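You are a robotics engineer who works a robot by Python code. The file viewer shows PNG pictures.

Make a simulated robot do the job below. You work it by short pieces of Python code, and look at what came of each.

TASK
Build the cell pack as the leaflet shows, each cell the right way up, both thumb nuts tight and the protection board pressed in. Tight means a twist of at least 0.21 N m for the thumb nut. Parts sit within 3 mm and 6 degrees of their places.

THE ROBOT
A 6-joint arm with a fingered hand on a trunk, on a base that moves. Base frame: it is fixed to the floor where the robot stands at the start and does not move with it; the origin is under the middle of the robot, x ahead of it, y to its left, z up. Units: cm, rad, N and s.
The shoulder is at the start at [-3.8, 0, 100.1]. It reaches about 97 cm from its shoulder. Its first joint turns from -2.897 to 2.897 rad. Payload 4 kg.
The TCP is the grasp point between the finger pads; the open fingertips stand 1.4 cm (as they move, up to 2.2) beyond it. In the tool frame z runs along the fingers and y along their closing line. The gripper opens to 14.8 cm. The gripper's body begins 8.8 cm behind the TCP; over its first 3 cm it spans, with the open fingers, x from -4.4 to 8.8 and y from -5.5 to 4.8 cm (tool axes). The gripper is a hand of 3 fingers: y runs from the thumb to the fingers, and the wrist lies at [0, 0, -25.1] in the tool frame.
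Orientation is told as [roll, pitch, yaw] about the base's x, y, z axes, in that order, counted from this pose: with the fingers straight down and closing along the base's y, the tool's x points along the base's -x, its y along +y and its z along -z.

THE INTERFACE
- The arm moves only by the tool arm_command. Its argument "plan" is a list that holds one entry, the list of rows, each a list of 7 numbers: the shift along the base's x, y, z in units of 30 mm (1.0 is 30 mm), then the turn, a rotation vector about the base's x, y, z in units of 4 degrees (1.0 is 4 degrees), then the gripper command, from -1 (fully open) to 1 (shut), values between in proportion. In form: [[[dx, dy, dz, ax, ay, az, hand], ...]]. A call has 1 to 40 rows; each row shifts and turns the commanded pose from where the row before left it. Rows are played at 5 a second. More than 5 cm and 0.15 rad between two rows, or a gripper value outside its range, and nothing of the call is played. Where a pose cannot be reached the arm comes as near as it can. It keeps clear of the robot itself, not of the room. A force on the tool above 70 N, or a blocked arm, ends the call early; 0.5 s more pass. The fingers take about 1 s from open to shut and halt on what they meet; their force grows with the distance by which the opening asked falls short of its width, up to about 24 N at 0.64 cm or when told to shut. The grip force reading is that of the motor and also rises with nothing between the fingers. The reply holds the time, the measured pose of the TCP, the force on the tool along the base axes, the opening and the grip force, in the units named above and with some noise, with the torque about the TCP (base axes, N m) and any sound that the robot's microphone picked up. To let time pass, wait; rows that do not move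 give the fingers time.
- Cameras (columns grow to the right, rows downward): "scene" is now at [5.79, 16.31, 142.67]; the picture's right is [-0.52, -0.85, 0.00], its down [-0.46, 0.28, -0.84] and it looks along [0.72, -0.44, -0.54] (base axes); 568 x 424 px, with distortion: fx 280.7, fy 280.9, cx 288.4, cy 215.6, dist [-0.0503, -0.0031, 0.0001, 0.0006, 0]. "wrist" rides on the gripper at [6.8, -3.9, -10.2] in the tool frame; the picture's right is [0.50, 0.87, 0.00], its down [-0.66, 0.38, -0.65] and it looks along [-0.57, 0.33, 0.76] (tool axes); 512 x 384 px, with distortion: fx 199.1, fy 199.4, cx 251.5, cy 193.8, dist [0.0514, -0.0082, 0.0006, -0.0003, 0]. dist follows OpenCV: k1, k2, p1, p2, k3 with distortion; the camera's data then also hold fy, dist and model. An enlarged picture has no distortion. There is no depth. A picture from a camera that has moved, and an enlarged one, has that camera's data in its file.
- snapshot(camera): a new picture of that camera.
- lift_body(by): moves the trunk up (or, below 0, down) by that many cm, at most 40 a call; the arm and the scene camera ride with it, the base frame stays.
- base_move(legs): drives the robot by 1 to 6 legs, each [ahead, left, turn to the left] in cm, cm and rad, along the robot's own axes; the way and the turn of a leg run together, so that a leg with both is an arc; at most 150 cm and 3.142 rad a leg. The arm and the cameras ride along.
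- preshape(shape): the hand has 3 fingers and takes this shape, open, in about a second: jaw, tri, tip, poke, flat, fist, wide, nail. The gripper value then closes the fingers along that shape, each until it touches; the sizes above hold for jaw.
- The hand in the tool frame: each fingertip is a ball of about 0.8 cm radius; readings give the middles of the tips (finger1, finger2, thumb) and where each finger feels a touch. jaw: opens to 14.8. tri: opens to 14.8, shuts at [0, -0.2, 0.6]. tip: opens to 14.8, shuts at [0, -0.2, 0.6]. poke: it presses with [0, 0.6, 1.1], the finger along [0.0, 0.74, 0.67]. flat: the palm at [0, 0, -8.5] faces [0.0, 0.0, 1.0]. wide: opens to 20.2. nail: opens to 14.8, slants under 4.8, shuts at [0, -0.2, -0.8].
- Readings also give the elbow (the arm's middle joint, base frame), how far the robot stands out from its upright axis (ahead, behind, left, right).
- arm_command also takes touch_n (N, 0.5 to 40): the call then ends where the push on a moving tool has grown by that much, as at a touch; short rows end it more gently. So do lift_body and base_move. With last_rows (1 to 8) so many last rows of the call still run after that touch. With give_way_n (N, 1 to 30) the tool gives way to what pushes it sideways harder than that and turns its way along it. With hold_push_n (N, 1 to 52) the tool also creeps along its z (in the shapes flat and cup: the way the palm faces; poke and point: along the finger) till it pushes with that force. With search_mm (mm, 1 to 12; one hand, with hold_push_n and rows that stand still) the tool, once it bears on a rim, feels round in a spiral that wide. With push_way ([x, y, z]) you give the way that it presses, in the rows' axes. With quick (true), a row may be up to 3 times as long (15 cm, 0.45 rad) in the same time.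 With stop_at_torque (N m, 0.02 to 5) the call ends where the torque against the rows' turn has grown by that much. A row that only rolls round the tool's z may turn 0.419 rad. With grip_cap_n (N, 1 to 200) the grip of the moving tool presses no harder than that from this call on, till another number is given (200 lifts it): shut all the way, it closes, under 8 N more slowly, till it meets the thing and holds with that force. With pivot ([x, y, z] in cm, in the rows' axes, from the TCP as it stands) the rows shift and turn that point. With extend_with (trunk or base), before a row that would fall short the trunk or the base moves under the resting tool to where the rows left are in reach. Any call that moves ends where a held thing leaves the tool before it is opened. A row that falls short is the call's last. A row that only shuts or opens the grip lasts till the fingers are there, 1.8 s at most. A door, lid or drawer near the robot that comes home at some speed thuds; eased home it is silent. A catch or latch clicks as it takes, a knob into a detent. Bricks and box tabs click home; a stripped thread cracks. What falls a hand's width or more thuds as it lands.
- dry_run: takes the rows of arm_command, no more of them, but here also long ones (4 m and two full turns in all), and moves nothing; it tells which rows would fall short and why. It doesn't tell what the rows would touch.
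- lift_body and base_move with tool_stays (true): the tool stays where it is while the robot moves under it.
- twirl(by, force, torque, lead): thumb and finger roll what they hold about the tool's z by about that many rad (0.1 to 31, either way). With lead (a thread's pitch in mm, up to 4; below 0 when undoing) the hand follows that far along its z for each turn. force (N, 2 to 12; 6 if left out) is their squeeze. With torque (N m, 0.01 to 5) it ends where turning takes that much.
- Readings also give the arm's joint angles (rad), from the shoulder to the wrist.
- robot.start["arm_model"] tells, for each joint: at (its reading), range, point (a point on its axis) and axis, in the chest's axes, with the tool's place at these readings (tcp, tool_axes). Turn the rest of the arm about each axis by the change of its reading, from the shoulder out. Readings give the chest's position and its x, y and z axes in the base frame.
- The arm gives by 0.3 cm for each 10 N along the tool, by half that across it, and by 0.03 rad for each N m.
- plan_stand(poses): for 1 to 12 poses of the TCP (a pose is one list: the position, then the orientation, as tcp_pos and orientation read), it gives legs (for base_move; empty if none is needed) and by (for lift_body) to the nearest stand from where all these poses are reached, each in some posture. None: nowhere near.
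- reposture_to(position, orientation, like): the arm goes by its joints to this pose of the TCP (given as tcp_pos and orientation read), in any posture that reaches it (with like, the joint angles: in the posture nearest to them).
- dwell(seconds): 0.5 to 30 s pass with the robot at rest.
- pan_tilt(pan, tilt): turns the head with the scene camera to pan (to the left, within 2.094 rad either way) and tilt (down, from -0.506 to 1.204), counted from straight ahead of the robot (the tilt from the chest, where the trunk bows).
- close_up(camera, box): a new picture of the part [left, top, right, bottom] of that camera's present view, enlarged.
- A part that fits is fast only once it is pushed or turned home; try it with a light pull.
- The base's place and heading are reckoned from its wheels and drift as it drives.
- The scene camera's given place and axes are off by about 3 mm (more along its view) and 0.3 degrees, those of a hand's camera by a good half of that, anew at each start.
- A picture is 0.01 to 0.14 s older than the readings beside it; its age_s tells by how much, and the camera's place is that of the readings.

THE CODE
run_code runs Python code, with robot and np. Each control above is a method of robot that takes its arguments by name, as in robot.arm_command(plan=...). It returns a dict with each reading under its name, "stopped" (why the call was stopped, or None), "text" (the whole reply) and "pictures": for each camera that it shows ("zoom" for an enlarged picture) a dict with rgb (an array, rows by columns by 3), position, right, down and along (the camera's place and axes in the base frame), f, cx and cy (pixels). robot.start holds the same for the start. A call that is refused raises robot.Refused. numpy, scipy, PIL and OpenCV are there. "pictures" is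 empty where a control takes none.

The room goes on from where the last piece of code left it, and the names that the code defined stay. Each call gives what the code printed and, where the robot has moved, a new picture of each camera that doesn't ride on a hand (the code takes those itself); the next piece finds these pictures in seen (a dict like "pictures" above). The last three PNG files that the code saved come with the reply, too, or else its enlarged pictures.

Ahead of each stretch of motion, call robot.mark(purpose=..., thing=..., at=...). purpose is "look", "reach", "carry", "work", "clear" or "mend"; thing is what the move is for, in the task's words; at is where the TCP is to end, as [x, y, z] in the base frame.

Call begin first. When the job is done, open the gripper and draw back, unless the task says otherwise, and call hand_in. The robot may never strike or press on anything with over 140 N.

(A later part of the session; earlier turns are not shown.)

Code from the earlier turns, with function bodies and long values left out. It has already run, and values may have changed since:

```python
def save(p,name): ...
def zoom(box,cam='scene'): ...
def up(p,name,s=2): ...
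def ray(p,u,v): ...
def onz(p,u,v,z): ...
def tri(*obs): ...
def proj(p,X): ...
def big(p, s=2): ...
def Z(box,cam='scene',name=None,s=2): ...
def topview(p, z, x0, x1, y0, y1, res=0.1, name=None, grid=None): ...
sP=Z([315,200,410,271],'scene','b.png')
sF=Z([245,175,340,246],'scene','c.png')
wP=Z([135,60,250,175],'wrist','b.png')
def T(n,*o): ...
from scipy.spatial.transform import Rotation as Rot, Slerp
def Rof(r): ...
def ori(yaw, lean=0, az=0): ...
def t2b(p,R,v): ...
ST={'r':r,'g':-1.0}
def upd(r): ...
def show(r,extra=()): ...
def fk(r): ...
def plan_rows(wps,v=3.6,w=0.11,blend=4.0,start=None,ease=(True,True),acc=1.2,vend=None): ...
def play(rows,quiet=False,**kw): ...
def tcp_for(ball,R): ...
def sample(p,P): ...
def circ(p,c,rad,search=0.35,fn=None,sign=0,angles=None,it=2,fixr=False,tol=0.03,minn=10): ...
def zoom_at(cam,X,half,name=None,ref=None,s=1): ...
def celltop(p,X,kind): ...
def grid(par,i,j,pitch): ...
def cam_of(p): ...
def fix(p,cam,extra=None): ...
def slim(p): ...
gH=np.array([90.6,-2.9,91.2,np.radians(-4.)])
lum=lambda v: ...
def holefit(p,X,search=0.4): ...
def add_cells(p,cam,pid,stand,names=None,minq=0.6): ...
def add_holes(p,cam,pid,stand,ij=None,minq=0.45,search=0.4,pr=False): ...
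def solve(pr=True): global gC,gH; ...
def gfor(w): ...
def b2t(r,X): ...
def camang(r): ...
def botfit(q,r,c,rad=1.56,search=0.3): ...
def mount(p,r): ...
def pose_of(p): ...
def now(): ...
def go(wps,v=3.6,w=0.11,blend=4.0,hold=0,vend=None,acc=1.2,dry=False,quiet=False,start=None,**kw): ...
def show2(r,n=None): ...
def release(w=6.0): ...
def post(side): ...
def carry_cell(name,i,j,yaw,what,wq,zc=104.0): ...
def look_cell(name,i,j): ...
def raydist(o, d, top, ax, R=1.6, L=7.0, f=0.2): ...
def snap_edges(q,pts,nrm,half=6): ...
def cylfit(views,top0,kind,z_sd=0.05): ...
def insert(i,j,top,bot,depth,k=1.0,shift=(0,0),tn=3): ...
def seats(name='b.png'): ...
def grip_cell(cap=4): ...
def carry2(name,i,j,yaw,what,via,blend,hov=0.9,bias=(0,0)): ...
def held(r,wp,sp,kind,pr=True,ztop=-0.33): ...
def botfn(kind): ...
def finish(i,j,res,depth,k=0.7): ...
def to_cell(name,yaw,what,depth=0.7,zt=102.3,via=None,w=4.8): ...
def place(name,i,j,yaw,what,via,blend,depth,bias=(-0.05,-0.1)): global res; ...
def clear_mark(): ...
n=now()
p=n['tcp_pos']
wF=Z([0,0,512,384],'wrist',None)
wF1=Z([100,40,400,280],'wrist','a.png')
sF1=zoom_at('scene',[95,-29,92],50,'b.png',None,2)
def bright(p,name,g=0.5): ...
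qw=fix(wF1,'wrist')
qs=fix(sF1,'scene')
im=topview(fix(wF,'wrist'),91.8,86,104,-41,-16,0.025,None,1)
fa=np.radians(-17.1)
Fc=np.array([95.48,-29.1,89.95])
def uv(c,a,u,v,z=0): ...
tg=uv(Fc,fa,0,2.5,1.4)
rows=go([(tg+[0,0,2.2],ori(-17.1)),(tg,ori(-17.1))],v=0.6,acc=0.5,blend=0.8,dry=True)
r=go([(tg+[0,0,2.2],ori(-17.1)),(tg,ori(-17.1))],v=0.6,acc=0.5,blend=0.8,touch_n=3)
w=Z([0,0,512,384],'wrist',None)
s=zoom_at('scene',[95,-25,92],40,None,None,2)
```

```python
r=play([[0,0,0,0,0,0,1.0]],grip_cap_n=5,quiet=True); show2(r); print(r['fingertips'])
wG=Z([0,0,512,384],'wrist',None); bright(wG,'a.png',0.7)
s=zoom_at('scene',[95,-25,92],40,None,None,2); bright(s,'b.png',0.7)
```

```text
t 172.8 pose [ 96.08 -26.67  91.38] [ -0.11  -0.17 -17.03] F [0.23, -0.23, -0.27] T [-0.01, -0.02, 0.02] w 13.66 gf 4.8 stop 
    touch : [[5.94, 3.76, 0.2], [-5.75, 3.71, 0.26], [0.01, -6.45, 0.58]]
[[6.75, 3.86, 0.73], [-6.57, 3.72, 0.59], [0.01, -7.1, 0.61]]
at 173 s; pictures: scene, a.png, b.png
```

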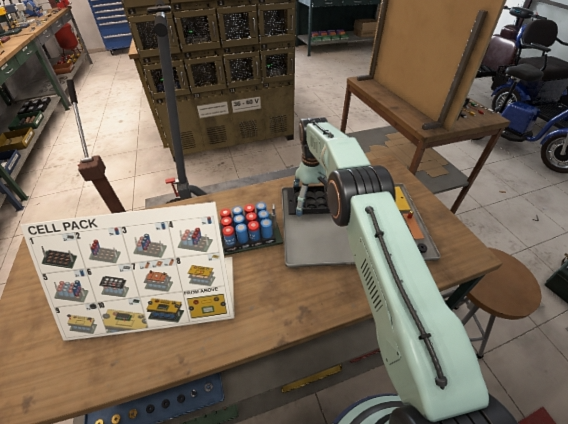

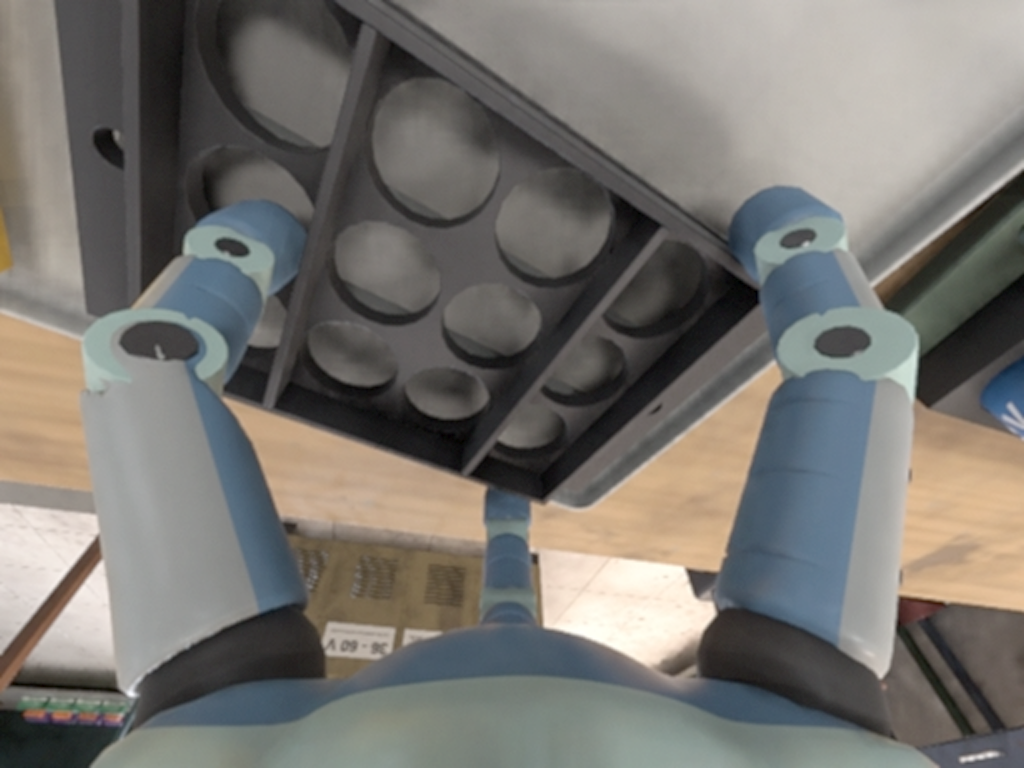

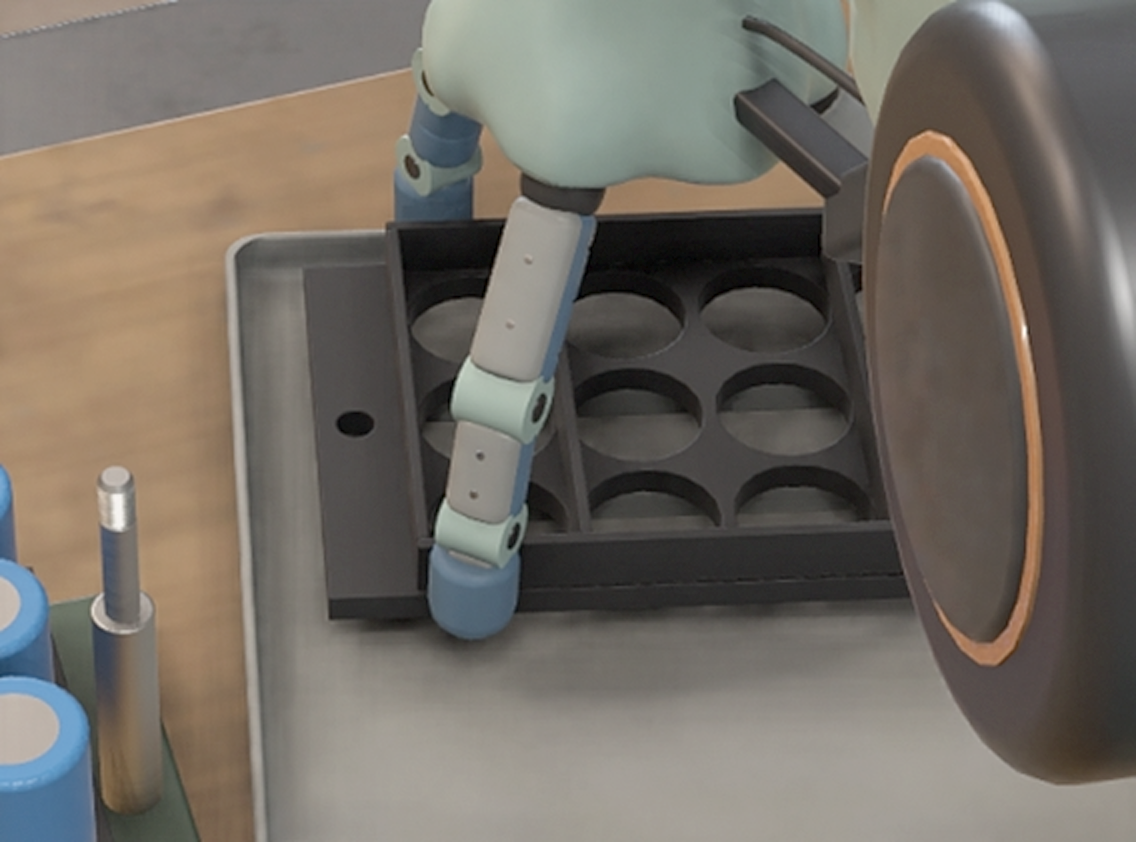

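```python
n=now(); p=n['tcp_pos']; ps=np.degrees(gH[3]); R=ori(ps)
print('frame centre in tool',b2t(n,Fc))
tg=np.r_[gH[:2],101.0]-t2b([0,0,0],R,np.array([0.1,-2.58,1.43]))
robot.mark(purpose='carry',thing='top frame onto the cells',at=list(tg-[0,0,4.7]))
wps=[(p+[0,0,4],Rof(n)),([93.8,-26.0,103.6],ori(-15)),([tg[0],tg[1],103.6],R),(tg,R)]
rows=go(wps,v=2.6,acc=0.8,blend=[2,2,0.5],vend=0.3,dry=True,start=n)
r=go(wps,v=2.6,acc=0.8,blend=[2,2,0.5],vend=0.3,start=n,grip_cap_n=12); print(r['fingertips'])
wG2=Z([0,0,512,384],'wrist',None); bright(wG2,'a.png',0.7)
sG2=zoom_at('scene',np.r_[gH[:2],99],45,None,None,2); bright(sG2,'b.png',0.7)
```

```text
frame centre in tool [-0.14 -2.5   1.44]
19 every row is in reach
fingertips at the last pose, as now bent (base frame): [[84.1, 3.8, 101.7], [97.2, 2.4, 101.8], [89.7, -7.7, 101.7]]
t 177.0 pose [ 90.53  -0.62 102.42] [-0.09  0.01 -5.7 ] F [-0.3, -0.1, -1.4] T [0.04, -0.05, 0.01] w 13.37 gf 11.9 stop 
    touch : [[5.99, 3.67, 0.27], [-5.78, 3.64, 0.53], [0.0, -6.39, 0.48]]
[[6.53, 3.77, 0.76], [-6.29, 3.64, 0.69], [0.02, -6.88, 0.65]]
at 177 s; pictures: scene, a.png, b.png
```

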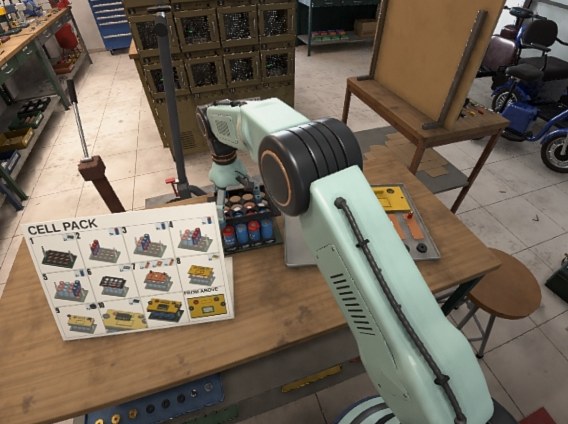

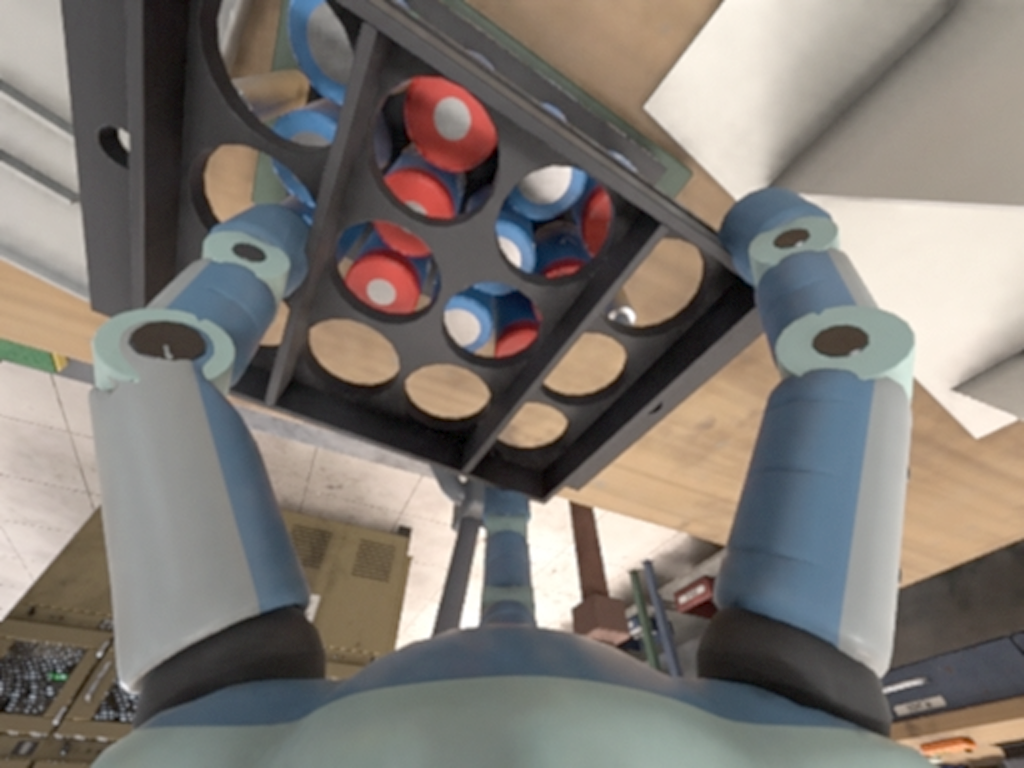

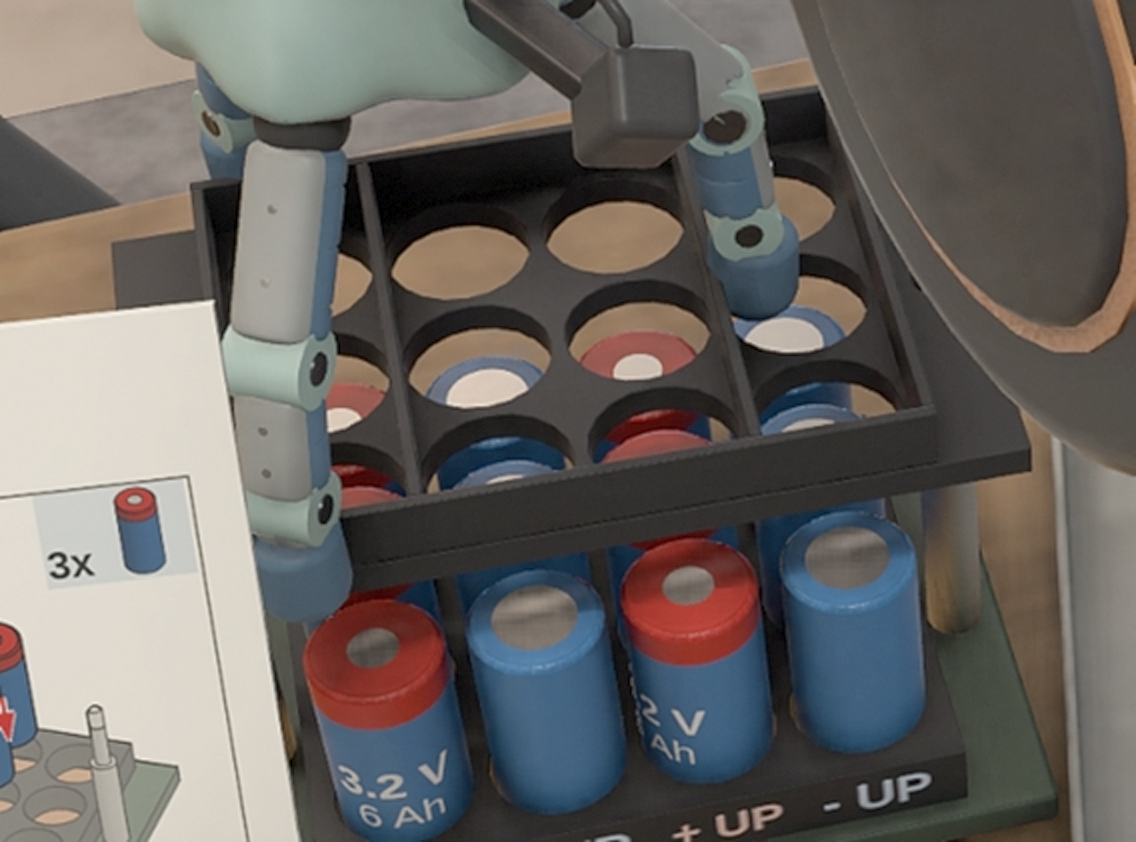

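```python
def rigid2(A,B):
    A=np.array(A);B=np.array(B);ca,cb=A.mean(0),B.mean(0);a,b=A-ca,B-cb
    th=np.arctan2((a[:,0]*b[:,1]-a[:,1]*b[:,0]).sum(),(a*b).sum()); Rm=np.array([[np.cos(th),-np.sin(th)],[np.sin(th),np.cos(th)]])
    t=cb-Rm@ca; return t,th,np.linalg.norm(A@Rm.T+t-B,axis=1)
def frame_fit(q,par,ij,half=65,pr=True):
    A=[];B=[]
    for i,j in ij:
        X=grid(par,i,j,3.7); d=q['position']-X; a=np.degrees(np.arctan2(d[1],d[0]))
        o=circ(q,X,1.64,0.4,None,0,angles=np.arange(a-half,a+half+1,2.5),it=3,fixr=True,tol=0.02)
        if o and o[2]>0.55:
            A.append(grid([0,0,0,0],i,j,3.7)[:2]);B.append(o[0][:2])
            if pr: print((i,j),(o[0]-X)[:2],round(o[2],2),end='; ')
    t,th,e=rigid2(A,B); print('\n centre',t,'yaw',round(np.degrees(th),2),'err',e.round(2)); return t,th
wz=Z([130,20,370,240],'wrist',None); qw=fix(wz,'wrist'); qs=fix(sG2,'scene')
par=np.r_[gH[:2]+[0.2,0],100.98,gH[3]]
ijw=[(1,1),(1,2),(2,1),(2,2),(0,1),(0,2)]
frame_fit(qw,par,ijw); frame_fit(qs,par,[(1,1),(1,2),(2,1),(2,2),(1,3)])
print('in tray:'); frame_fit(fix(wF1,'wrist'),np.r_[Fc,fa],ijw); frame_fit(fix(sF1,'scene'),np.r_[Fc,fa],[(1,1),(1,2),(2,1),(2,2)])
for (i,j),k in (((0,2),'R'),((2,2),'R'),((2,1),'B')):
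    X=np.r_[grid(gH,i,j,3.7)[:2],96.13]; o=celltop(qw,X,k); o2=celltop(fix(s if False else sG2,'scene'),X,k); print((i,j),o and ((o[0]-X)[:2],o[2]),o2 and ((o2[0]-X)[:2],o2[2]))
print('holder',gH[:2],np.degrees(gH[3]))
q0=fix(wG2,'wrist')
print('stud holes',onz(q0,114,146,100.98),onz(q0,658,409,100.98),'posts',post(-1),post(1))
print('corners scene',onz(qs,1030,450,100.98),onz(qs,112,243,100.98),uv(par[:3],par[3],-5.98,-9.8),uv(par[:3],par[3],5.98,9.8))
bright(wz,'a.png',0.7)
```

```text
(1, 1) [ 0.02 -0.  ] 0.79; (1, 2) [-0.02  0.06] 0.87; (2, 1) [-0.05 -0.01] 0.98; (2, 2) [-0.09  0.04] 1.0; (0, 1) [0.03 0.02] 0.89; (0, 2) [0.01 0.06] 0.85; 
 centre [90.13 -3.12] yaw -5.67 err [0.04 0.03 0.05 0.07 0.05 0.04]
(1, 1) [-0.09  0.07] 0.87; (1, 2) [-0.15  0.09] 0.92; (2, 1) [-0.12  0.06] 0.96; (2, 2) [-0.17  0.07] 1.0; (1, 3) [-0.2  0.1] 0.96; 
 centre [90.01 -3.06] yaw -5.94 err [0.03 0.01 0.01 0.02 0.01]
in tray:
(1, 1) [ 0.01 -0.03] 0.77; (1, 2) [-0.03 -0.01] 0.79; (2, 1) [-0.05 -0.  ] 0.74; (2, 2) [-0.03 -0.02] 0.91; (0, 2) [-0.02  0.02] 0.7; 
 centre [ 95.46 -29.11] yaw -17.31 err [0.03 0.   0.03 0.01 0.01]
(1, 1) [-0.05  0.  ] 0.85; (1, 2) [-0.03  0.  ] 0.81; (2, 1) [-0.05 -0.01] 0.74; (2, 2) [-0.03  0.  ] 0.75; 
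 centre [ 95.44 -29.1 ] yaw -16.99 err [0.01 0.01 0.02 0.01]
(0, 2) (array([ 0.06, -0.02]), np.float64(1.0)) (array([0.04, 0.02]), np.float64(1.0))
(2, 2) (array([ 0.07, -0.04]), np.float64(1.0)) (array([ 0.06, -0.  ]), np.float64(0.7777777777777778))
(2, 1) (array([0.05, 0.02]), np.float64(0.6944444444444444)) (array([0.1 , 0.03]), np.float64(0.7083333333333334))
holder [89.95 -3.15] -5.3085161229400155
stud holes [ 89.3  -11.9  100.98] [ 91.08   6.03 100.98] posts [ 89.14 -11.86] [90.76  5.56]
corners scene [ 83.06 -12.13 100.98] [ 97.     6.05 100.98] [ 83.29 -12.36 100.98] [ 97.01   6.05 100.98]
at 177 s; pictures: a.png
```

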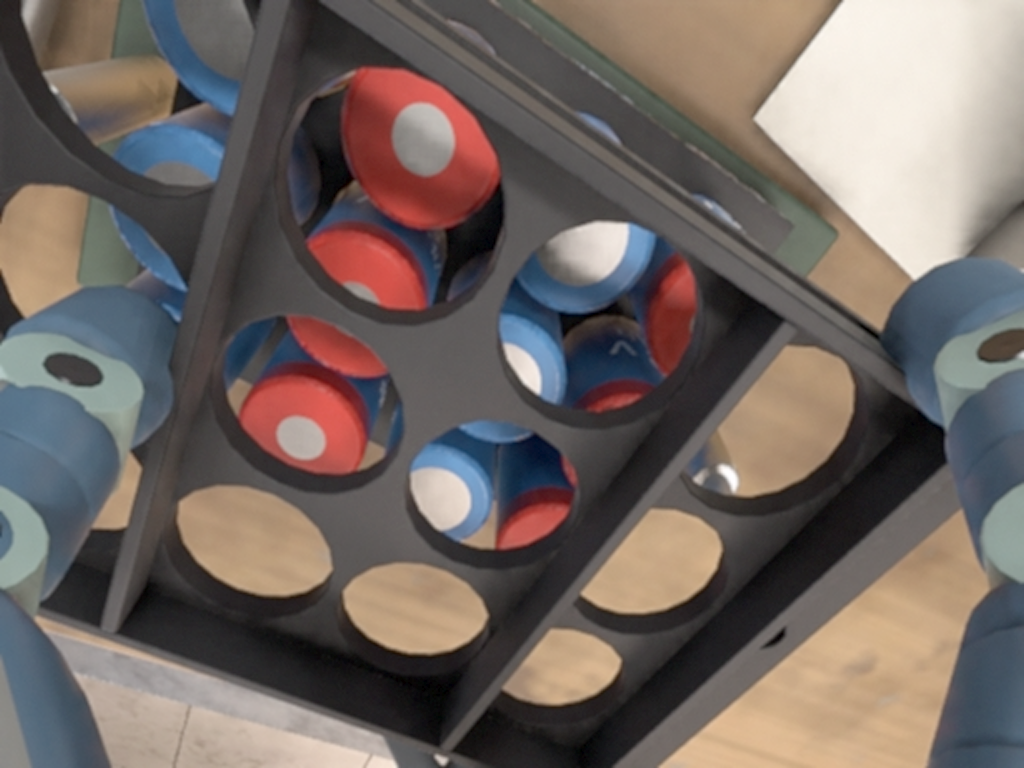

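```python
n=now(); p=n['tcp_pos']; R=Rof(n); c=np.array([90.14,-3.10,100.9])
dR=Rot.from_euler('z',0.3,degrees=True); off=dR.apply(p-c)
c2=np.r_[gH[:2],0]
r=go([(c2+[0,0,100.3]+off,dR*R),(c2+[0,0,96.3]+off,dR*R)],v=0.45,w=0.02,acc=0.3,blend=0.15,start=n,touch_n=3.5)
print(r['fingertips'])
w=Z([0,0,512,384],'wrist',None); bright(w,'a.png',0.7)
s=zoom_at('scene',np.r_[gH[:2],96],45,None,None,2); bright(s,'b.png',0.7)
```

```text
t 179.8 pose [90.23 -0.69 97.9 ] [-0.01  0.01 -5.16] F [0.0, -1.3, -1.4] T [0.02, 0.04, 0.0] w 13.35 gf 12.1 stop 
    touch : [[5.95, 3.73, 0.39], [-5.73, 3.58, 0.6], [0.01, -6.23, 0.65]]
[[6.53, 3.77, 0.76], [-6.29, 3.64, 0.69], [0.02, -6.88, 0.65]]
at 180 s; pictures: scene, a.png, b.png
```

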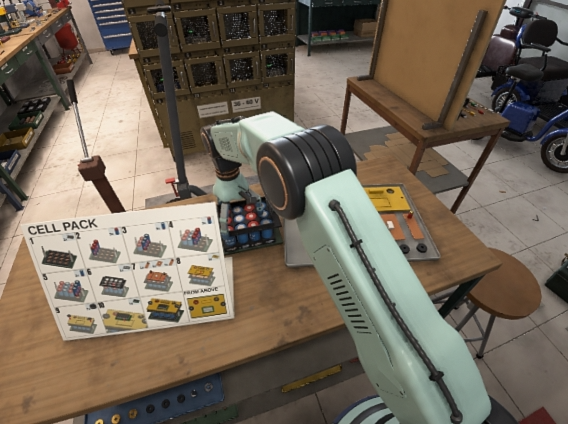

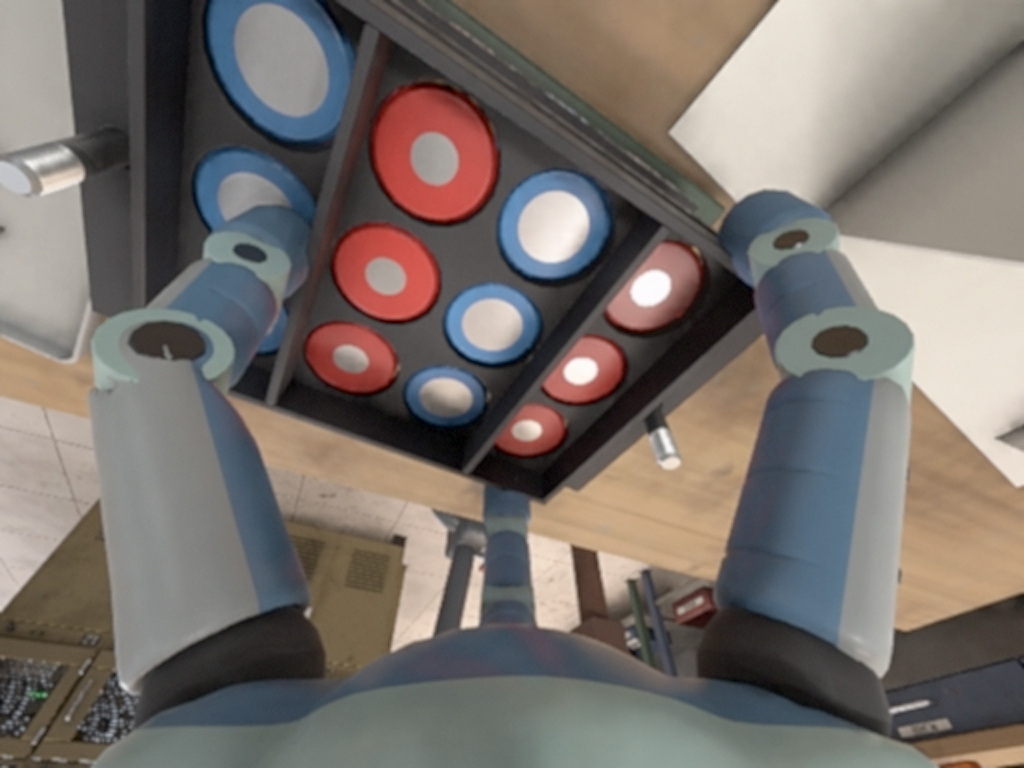

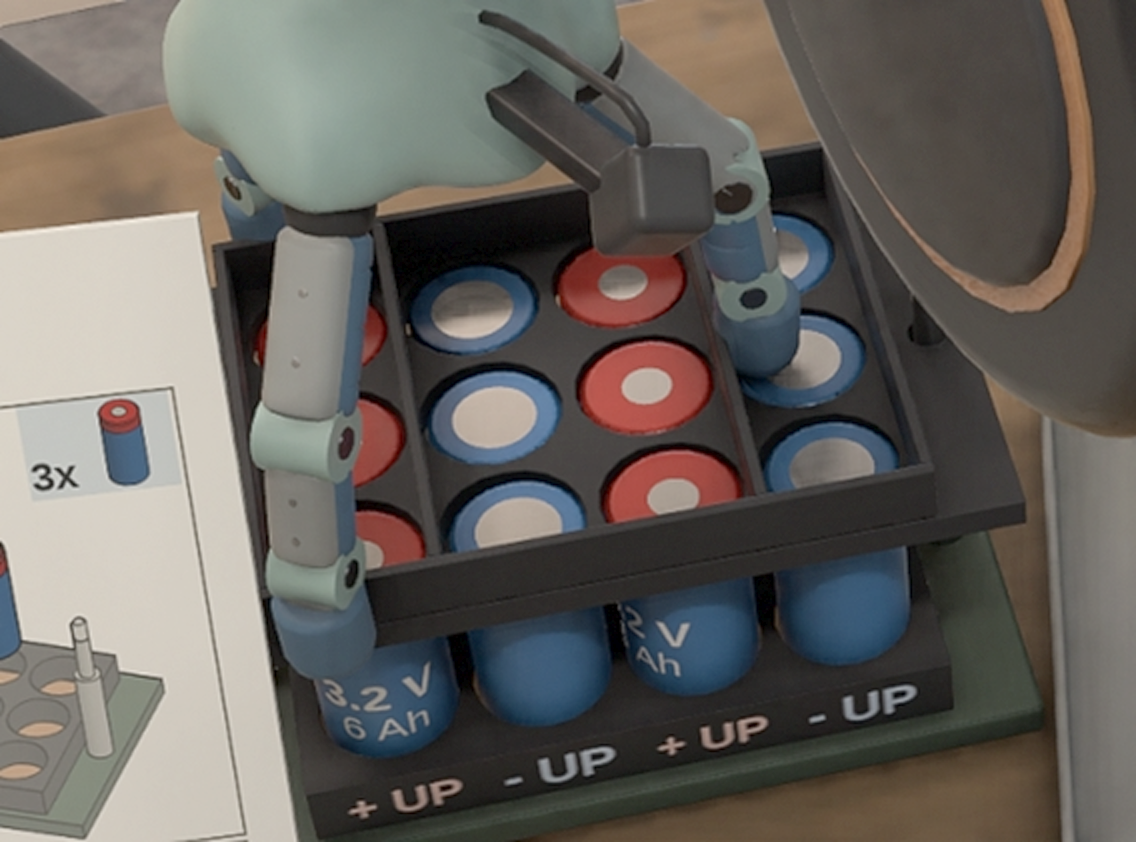

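```python
robot.mark(purpose='clear',thing='top frame',at=[90.2,-0.7,103])
r=play([[0,0,0,0,0,0,-1.0]],quiet=True); show2(r); print(r['fingertips'])
w=Z([130,20,370,240],'wrist',None); bright(w,'a.png',0.7)
s=zoom_at('scene',np.r_[gH[:2],96],45,None,None,2); bright(s,'b.png',0.7)
qs=fix(sP,'scene');qw=fix(wP,'wrist'); G={}
for n_,a,b in (('nut1',(659,632),(569,261)),('nut2',(877,623),(429,124)),('postK',(210,212),(551,696)),('postR',(777,191),(183,413)),
              ('K_fl',(192,542),(742,549)),('K_fr',(317,539),(680,492)),('K_bl',(132,234),(567,712)),('K_br',(247,229),(506,666)),
              ('M_fl',(422,533),(623,440)),('M_fr',(681,523),(469,300)),('M_bl',(343,226),(451,618)),('M_br',(583,216),(299,506)),
              ('R_fl',(789,518),(397,234)),('R_fr',(913,514),(311,155)),('R_bl',(681,213),(230,451)),
              ('blk_bl',(473,307),(448,521)),('blk_br',(529,305),(413,494)),('blk_fl',(494,388),(494,471)),('blk_fr',(552,385),(456,443)),
              ('pcb_fl',(243,745),(839,434)),('pcb_fr',(498,735),(714,307)),('pcb_br',(467,607),(643,381)),
              ('hs_bl',(251,600),(767,501)),('hs_br',(456,593),(657,399)),('hs_fr',(480,688),(713,340)),('hs_fl',(268,698),(823,448)),
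              ('cov_fl',(93,188),(558,747)),('cov_hR',(690,17),(71,544))):
    X,e=tri((qs,*a),(qw,*b)); G[n_]=X+[0.05,-0.08,0]; print(n_,G[n_],round(e[0],2))
```

```text
t 180.9 pose [90.23 -0.69 97.9 ] [-0.02 -0.03 -5.16] F [-0.07, -0.29, -0.55] T [0.04, 0.0, -0.03] w 14.78 gf 0.0 stop 
[[7.05, 4.11, 0.62], [-7.01, 4.1, 0.58], [-0.01, -8.07, 0.61]]
nut1 [ 67.33 -45.66  89.67] 0.03
nut2 [ 65.69 -50.92  89.68] 0.03
postK [ 82.17 -40.31  92.06] 0.07
postR [ 77.66 -55.12  92.03] 0.03
K_fl [ 74.05 -36.12  89.35] 0.06
K_fr [ 73.05 -39.15  89.4 ] 0.02
K_bl [ 84.4  -39.31  89.39] 0.01
K_br [ 83.33 -42.28  89.63] 0.02
M_fl [ 72.26 -41.76  89.44] 0.03
M_fr [ 70.29 -48.18  89.42] 0.01
M_bl [ 82.49 -44.9   89.51] 0.07
M_br [ 80.53 -51.31  89.65] 0.02
R_fl [ 69.48 -50.91  89.38] 0.02
R_fr [ 68.5  -53.96  89.41] 0.0
R_bl [ 79.76 -54.04  89.51] 0.0
blk_bl [ 77.91 -46.22  90.47] 0.03
blk_br [ 77.47 -47.66  90.49] 0.01
blk_fl [ 75.26 -45.39  90.37] 0.05
blk_fr [ 74.93 -46.92  90.29] 0.01
pcb_fl [ 68.48 -34.89  88.54] 0.06
pcb_fr [ 66.55 -40.83  88.73] 0.0
pcb_br [ 70.11 -41.96  88.91] 0.03
hs_bl [ 71.35 -36.29  90.27] 0.02
hs_br [ 69.95 -41.31  90.04] 0.01
hs_fr [ 67.15 -40.44  90.04] 0.04
hs_fl [ 68.62 -35.41  90.12] 0.04
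cov_fl [ 86.28 -39.    89.46] 0.06
cov_hR [ 86.4  -58.41  89.75] 0.01
at 181 s; pictures: scene, a.png, b.png
```

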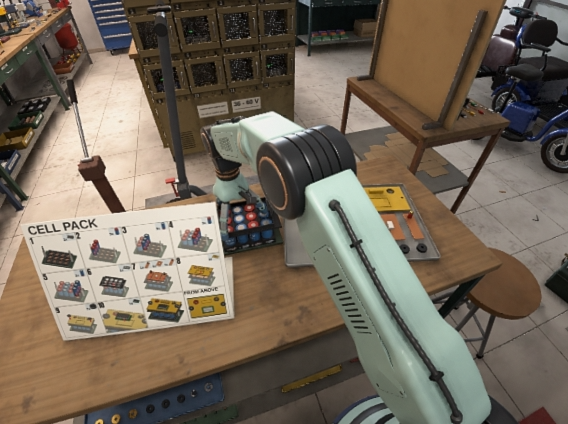

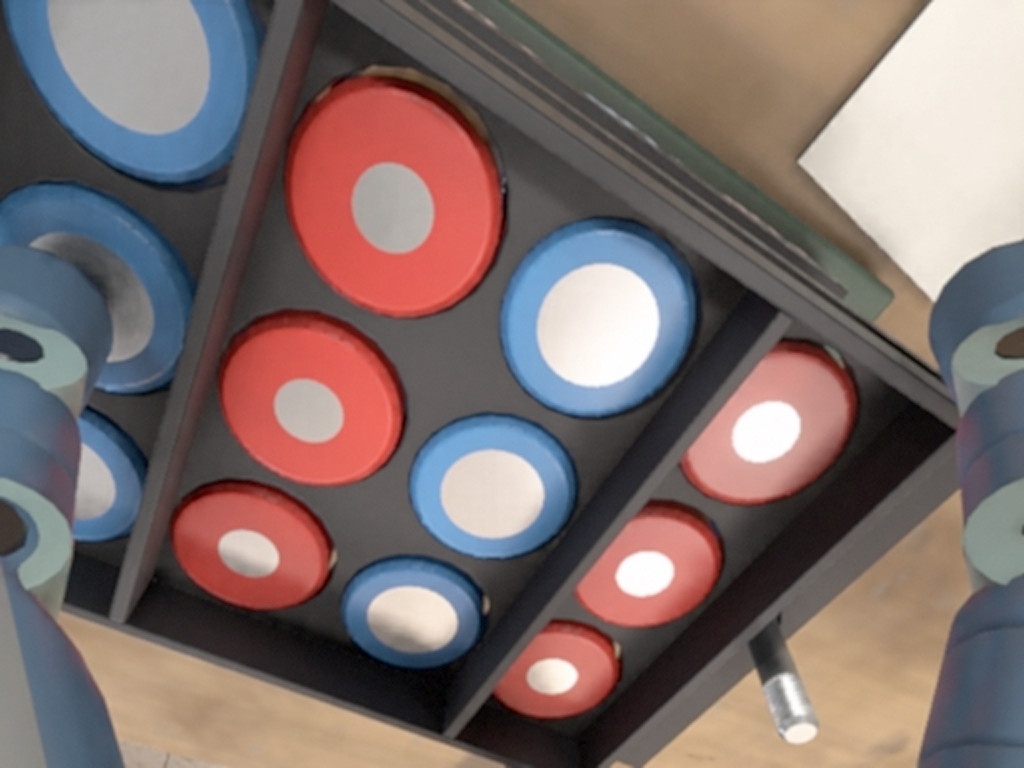

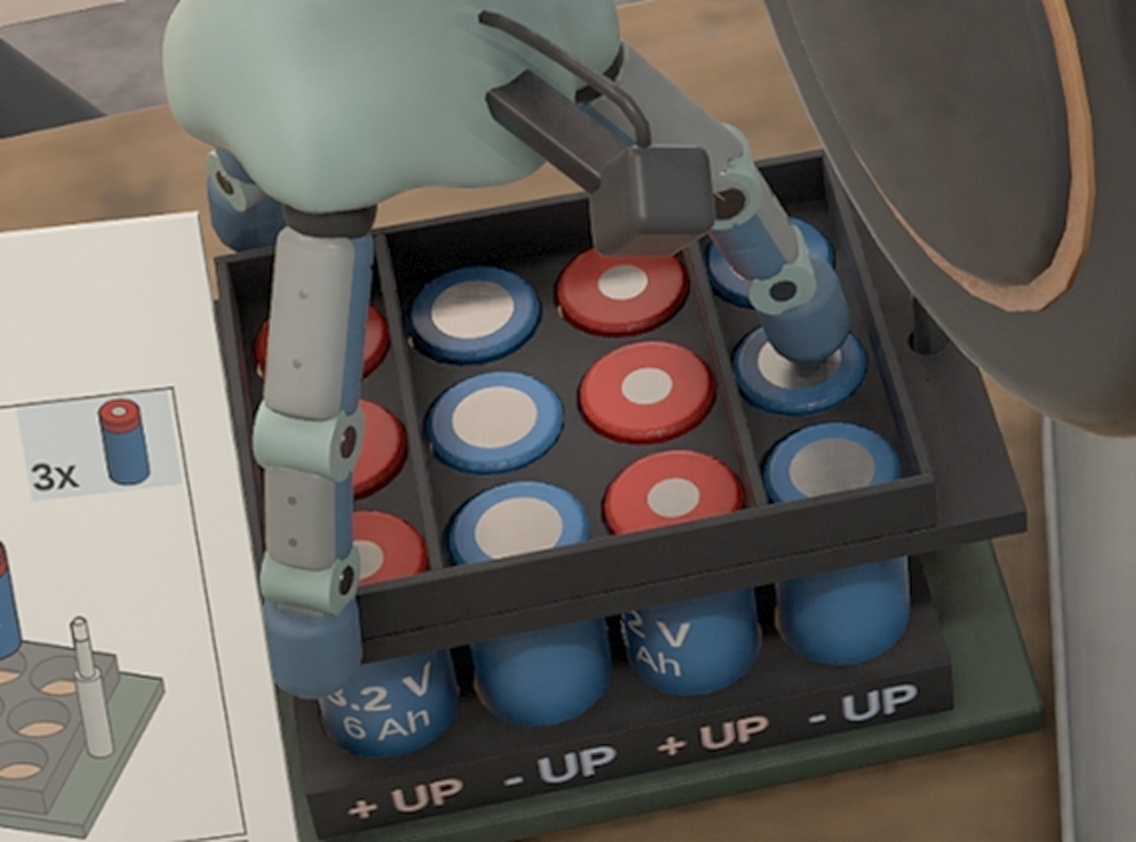

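```python
n=now(); p=n['tcp_pos']; PK=G['postK']
robot.mark(purpose='reach',thing='busbar with the black post',at=[PK[0],PK[1],91.5])
rows=plan_rows([([p[0],p[1],103.8],Rof(n)),([PK[0]+0.3,PK[1]+1.5,101.5],ori(-104)),([PK[0],PK[1],95.0],ori(-107.1))],w=0.135,blend=[2,3],vend=0.4,start=n)
for k in range(len(rows)):
    if k>=4: rows[k][6]=gfor(2.3)
for k in (-1,-2,-3): rows[k][6]=gfor(3.2)
print(len(rows),robot.dry_run(plan=[rows])['text'][:100])
r=play(rows,quiet=True); show2(r); print(r['fingertips'])
wK1=Z([130,40,380,260],'wrist','a.png')
sK1=zoom_at('scene',[79,-42,90],40,'b.png',None,2)
sT=zoom_at('scene',np.r_[gH[:2],96],45,None,None,2); bright(sT,'c.png',0.7)
```

```text
20 every row is in reach
fingertips at the last pose, as now bent (base frame): [[88.2, -34.8, 94.4], [
t 185.4 pose [ 82.28 -40.27  94.97] [  -0.09   -0.02 -107.01] F [-0.4, -0.4, 0.2] T [0.01, 0.02, 0.01] w 3.05 gf 0.1 stop 
[[2.11, 1.25, 0.64], [-2.02, 1.19, 0.63], [-0.03, -2.39, 0.62]]
at 185 s; pictures: scene, a.png, b.png, c.png
```

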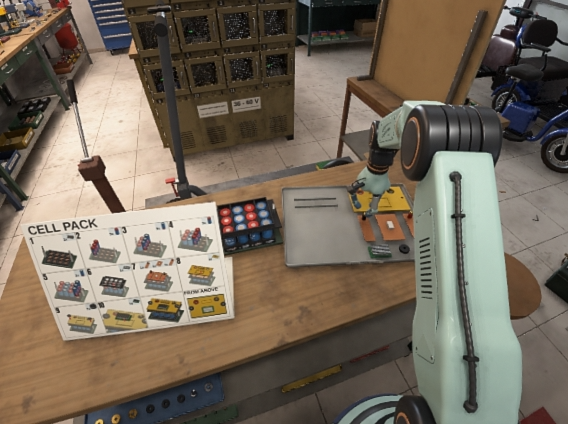

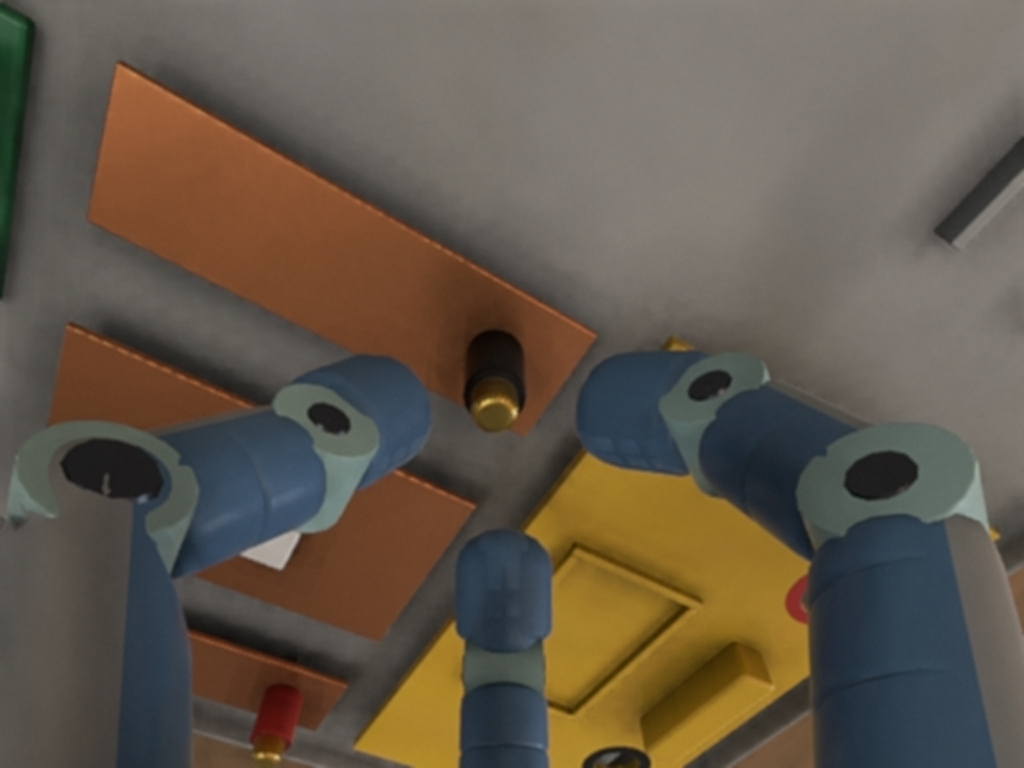

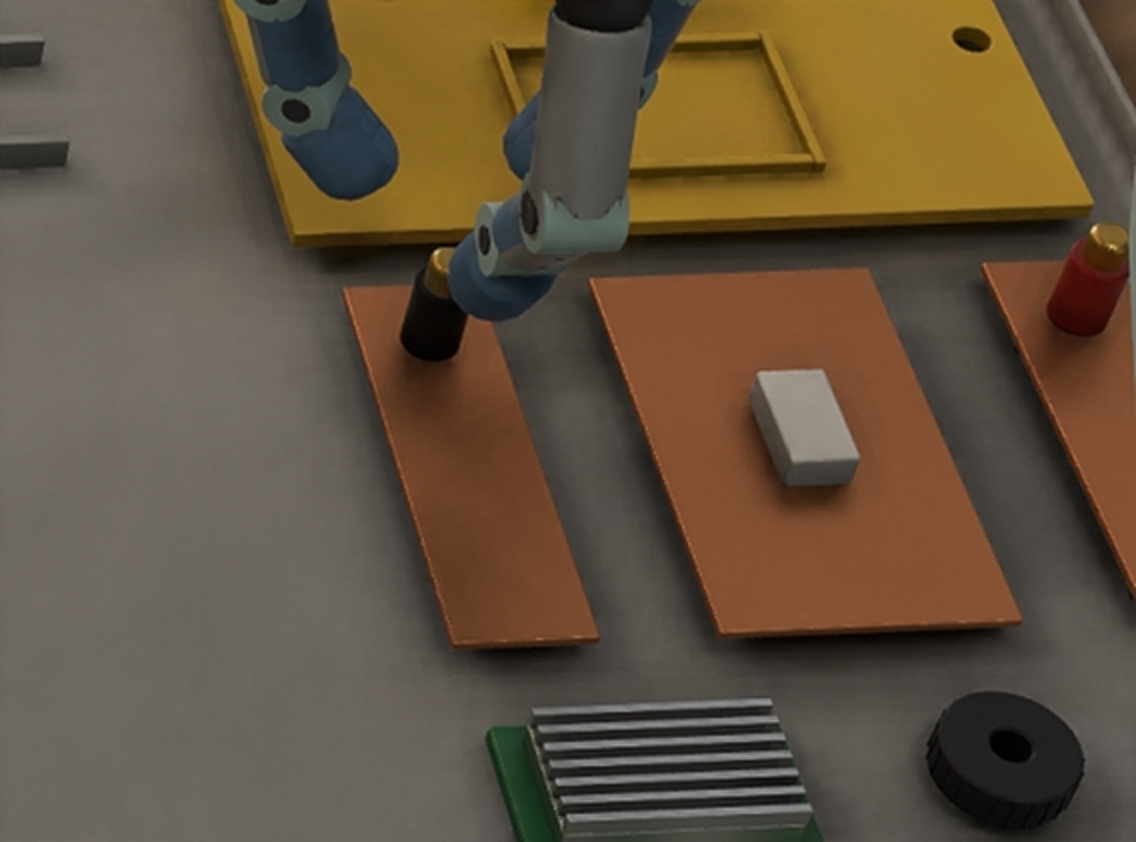

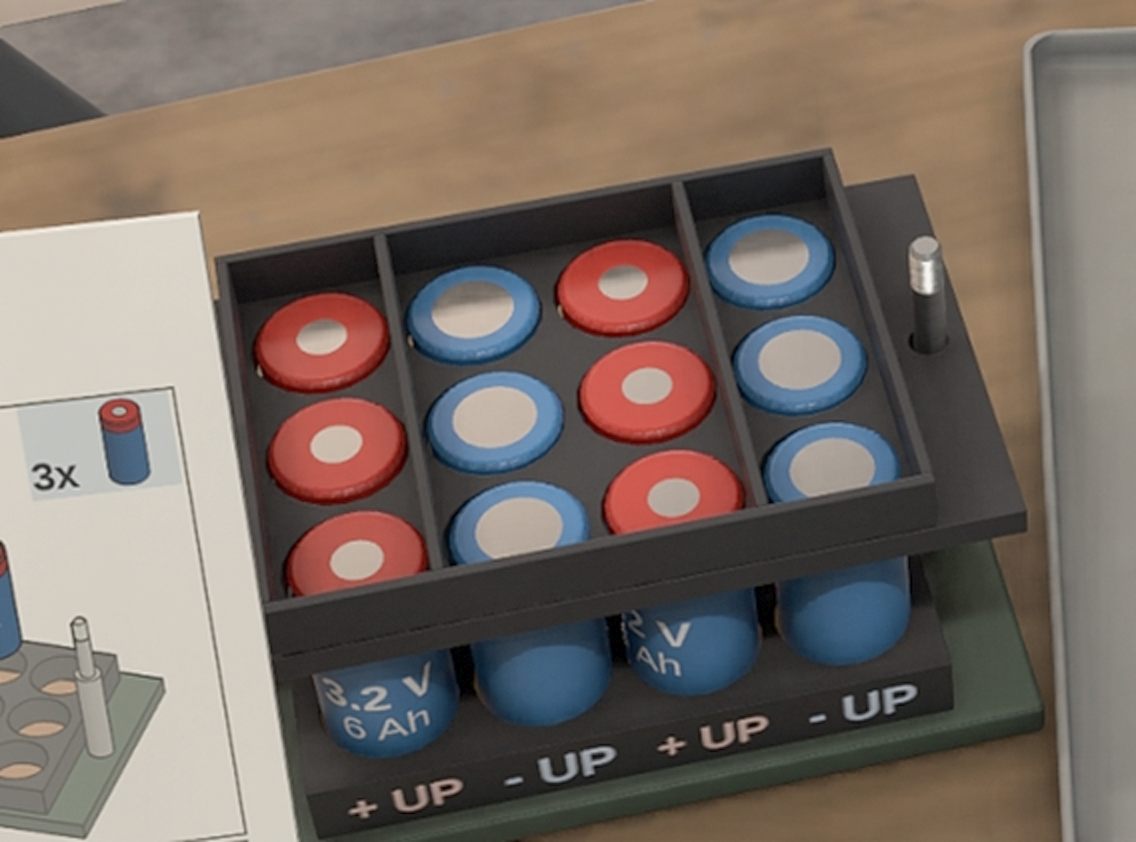

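```python
print(G.keys()); print(ST)
print(now())
```

```text
dict_keys(['nut1', 'nut2', 'postK', 'postR', 'K_fl', 'K_fr', 'K_bl', 'K_br', 'M_fl', 'M_fr', 'M_bl', 'M_br', 'R_fl', 'R_fr', 'R_bl', 'blk_bl', 'blk_br', 'blk_fl', 'blk_fr', 'pcb_fl', 'pcb_fr', 'pcb_br', 'hs_bl', 'hs_br', 'hs_fr', 'hs_fl', 'cov_fl', 'cov_hR'])
{'r': {'stopped': None, 'text': "clock: 185.4\ntcp_pos: [82.28, -40.21, 94.83]\norientation: [-0.002, -0.001, -1.868]\nft_force: [-0.4, -0.4, 0.2]\nft_torque: [0.01, 0.02, 0.01]\nwidth: 3.05\ngrip_force: 0.1\nshape: tri\nfingertips: [[2.11, 1.25, 0.64], [-2.02, 1.19, 0.63], [-0.03, -2.39, 0.62]]\njoint angles: [0.443, 0.82, 0.0, 1.281, 0.042, 0.967, -0.166]\nelbow: [54.74, -26.71, 136.47]\njoints allow a turn about the tool's z of: [3.142, -2.793]\ntrunk travel left (down, up): [-30.8, 0.9]\nrobot x, y, heading: [27.17, -13.77, 0.001]\nstands out: [60.9, 26.0, 35.6, 33.0]\nchest position: [23.02, -13.95, 116.29]\nchest axes: [[0.9964, 0.0019, -0.0845], [-0.0019, 1.0, 0.0], [0.0845, 0.0002, 0.9964]]\nhead pan, tilt: [-0.351, 0.801]", 'clock': 185.4, 'tcp_pos': [82.28, -40.21, 94.83], 'orientation': [-0.002, -0.001, -1.868], 'ft_force': [-0.4, -0.4, 0.2], 'ft_torque': [0.01, 0.02, 0.01], 'width': 3.05, 'grip_force': 0.1, 'shape': 'tri', 'fingertips': [[2.11, 1.25, 0.64], [-2.02, 1.19, 0.63], [-0.03, -2.39, 0.62]], 'joint angles': [0.443, 0.82, 0.0, 1.281, 0.042, 0.967, -0.166], 'elbow': [54.74, -26.71, 136.47], "joints allow a turn about the tool's z of": [3.142, -2.793], 'trunk travel left (down, up)': [-30.8, 0.9], 'robot x, y, heading': [27.17, -13.77, 0.001], 'stands out': [60.9, 26.0, 35.6, 33.0], 'chest position': [23.02, -13.95, 116.29], 'chest axes': [[0.9964, 0.0019, -0.0845], [-0.0019, 1.0, 0.0], [0.0845, 0.0002, 0.9964]], 'head pan, tilt': [-0.351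, 0.801], 'pictures': {}}, 'g': 0.5675675675675675, 'W': {'position': array([ 80.54, -32.67, 105.15]), 'right': array([ 0.97,  0.22, -0.  ]), 'down': array([ 0.17, -0.74,  0.65]), 'along': array([ 0.15, -0.64, -0.76]), 'f': 199.1, 'cx': 251.5, 'cy': 193.8, 'fy': 199.4, 'dist': array([ 0.05, -0.01,  0.  , -0.  ,  0.  ]), 'model': 'radial', 'age_s': 0.037, 'rgb': array([[[ 71,  70,  73],
        [ 71,  70,  72],
        [ 70,  69,  70],
        ...,
        [169, 162, 154],
        [169, 162, 154],
        [170, 162, 154]],

       [[ 71,  72,  72],
        [ 71,  71,  72],
        [ 71,  71,  72],
        ...,
        [170, 162, 155],
        [170, 162, 155],
        [169, 162, 154]],

       [[ 72,  72,  73],
        [ 70,  70,  71],
        [ 71,  72,  72],
        ...,
        [169, 162, 155],
        [168, 162, 154],
        [168, 162, 154]],

       ...,

       [[ 21,  22,  23],
        [ 22,  22,  24],
        [ 22,  23,  24],
        ...,
        [110,  90,  72],
        [ 88,  72,  57],
        [ 52,  40,  28]],

       [[ 20,  21,  22],
        [ 20,  21,  23],
        [ 24,  25,  28],
        ...,
        [125, 106,  89],
        [114,  95,  77],
        [ 86,  70,  52]],

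       [[ 18,  20,  23],
        [ 21,  23,  26],
        [ 30,  32,  35],
        ...,
        [129, 111,  95],
        [129, 108,  89],
        [112,  91,  71]]], shape=(384, 512, 3), dtype=uint8)}, 'ztop': np.float64(-0.23682156826747883)}
{'tcp_pos': array([ 82.28, -40.27,  94.97]), 'orientation': array([-0.  , -0.  , -1.87])}
at 185 s; pictures: none, as the robot has not moved
```

```python
w0=robot.snapshot(camera='wrist')['pictures']['wrist']; s0=robot.snapshot(camera='scene')['pictures']['scene']
save(big(w0,2),'w0.png'); save(big(s0,2),'s0.png'); save(wK1,'wK1.png')
```

```text
at 185 s; pictures: w0.png, s0.png, wK1.png
```

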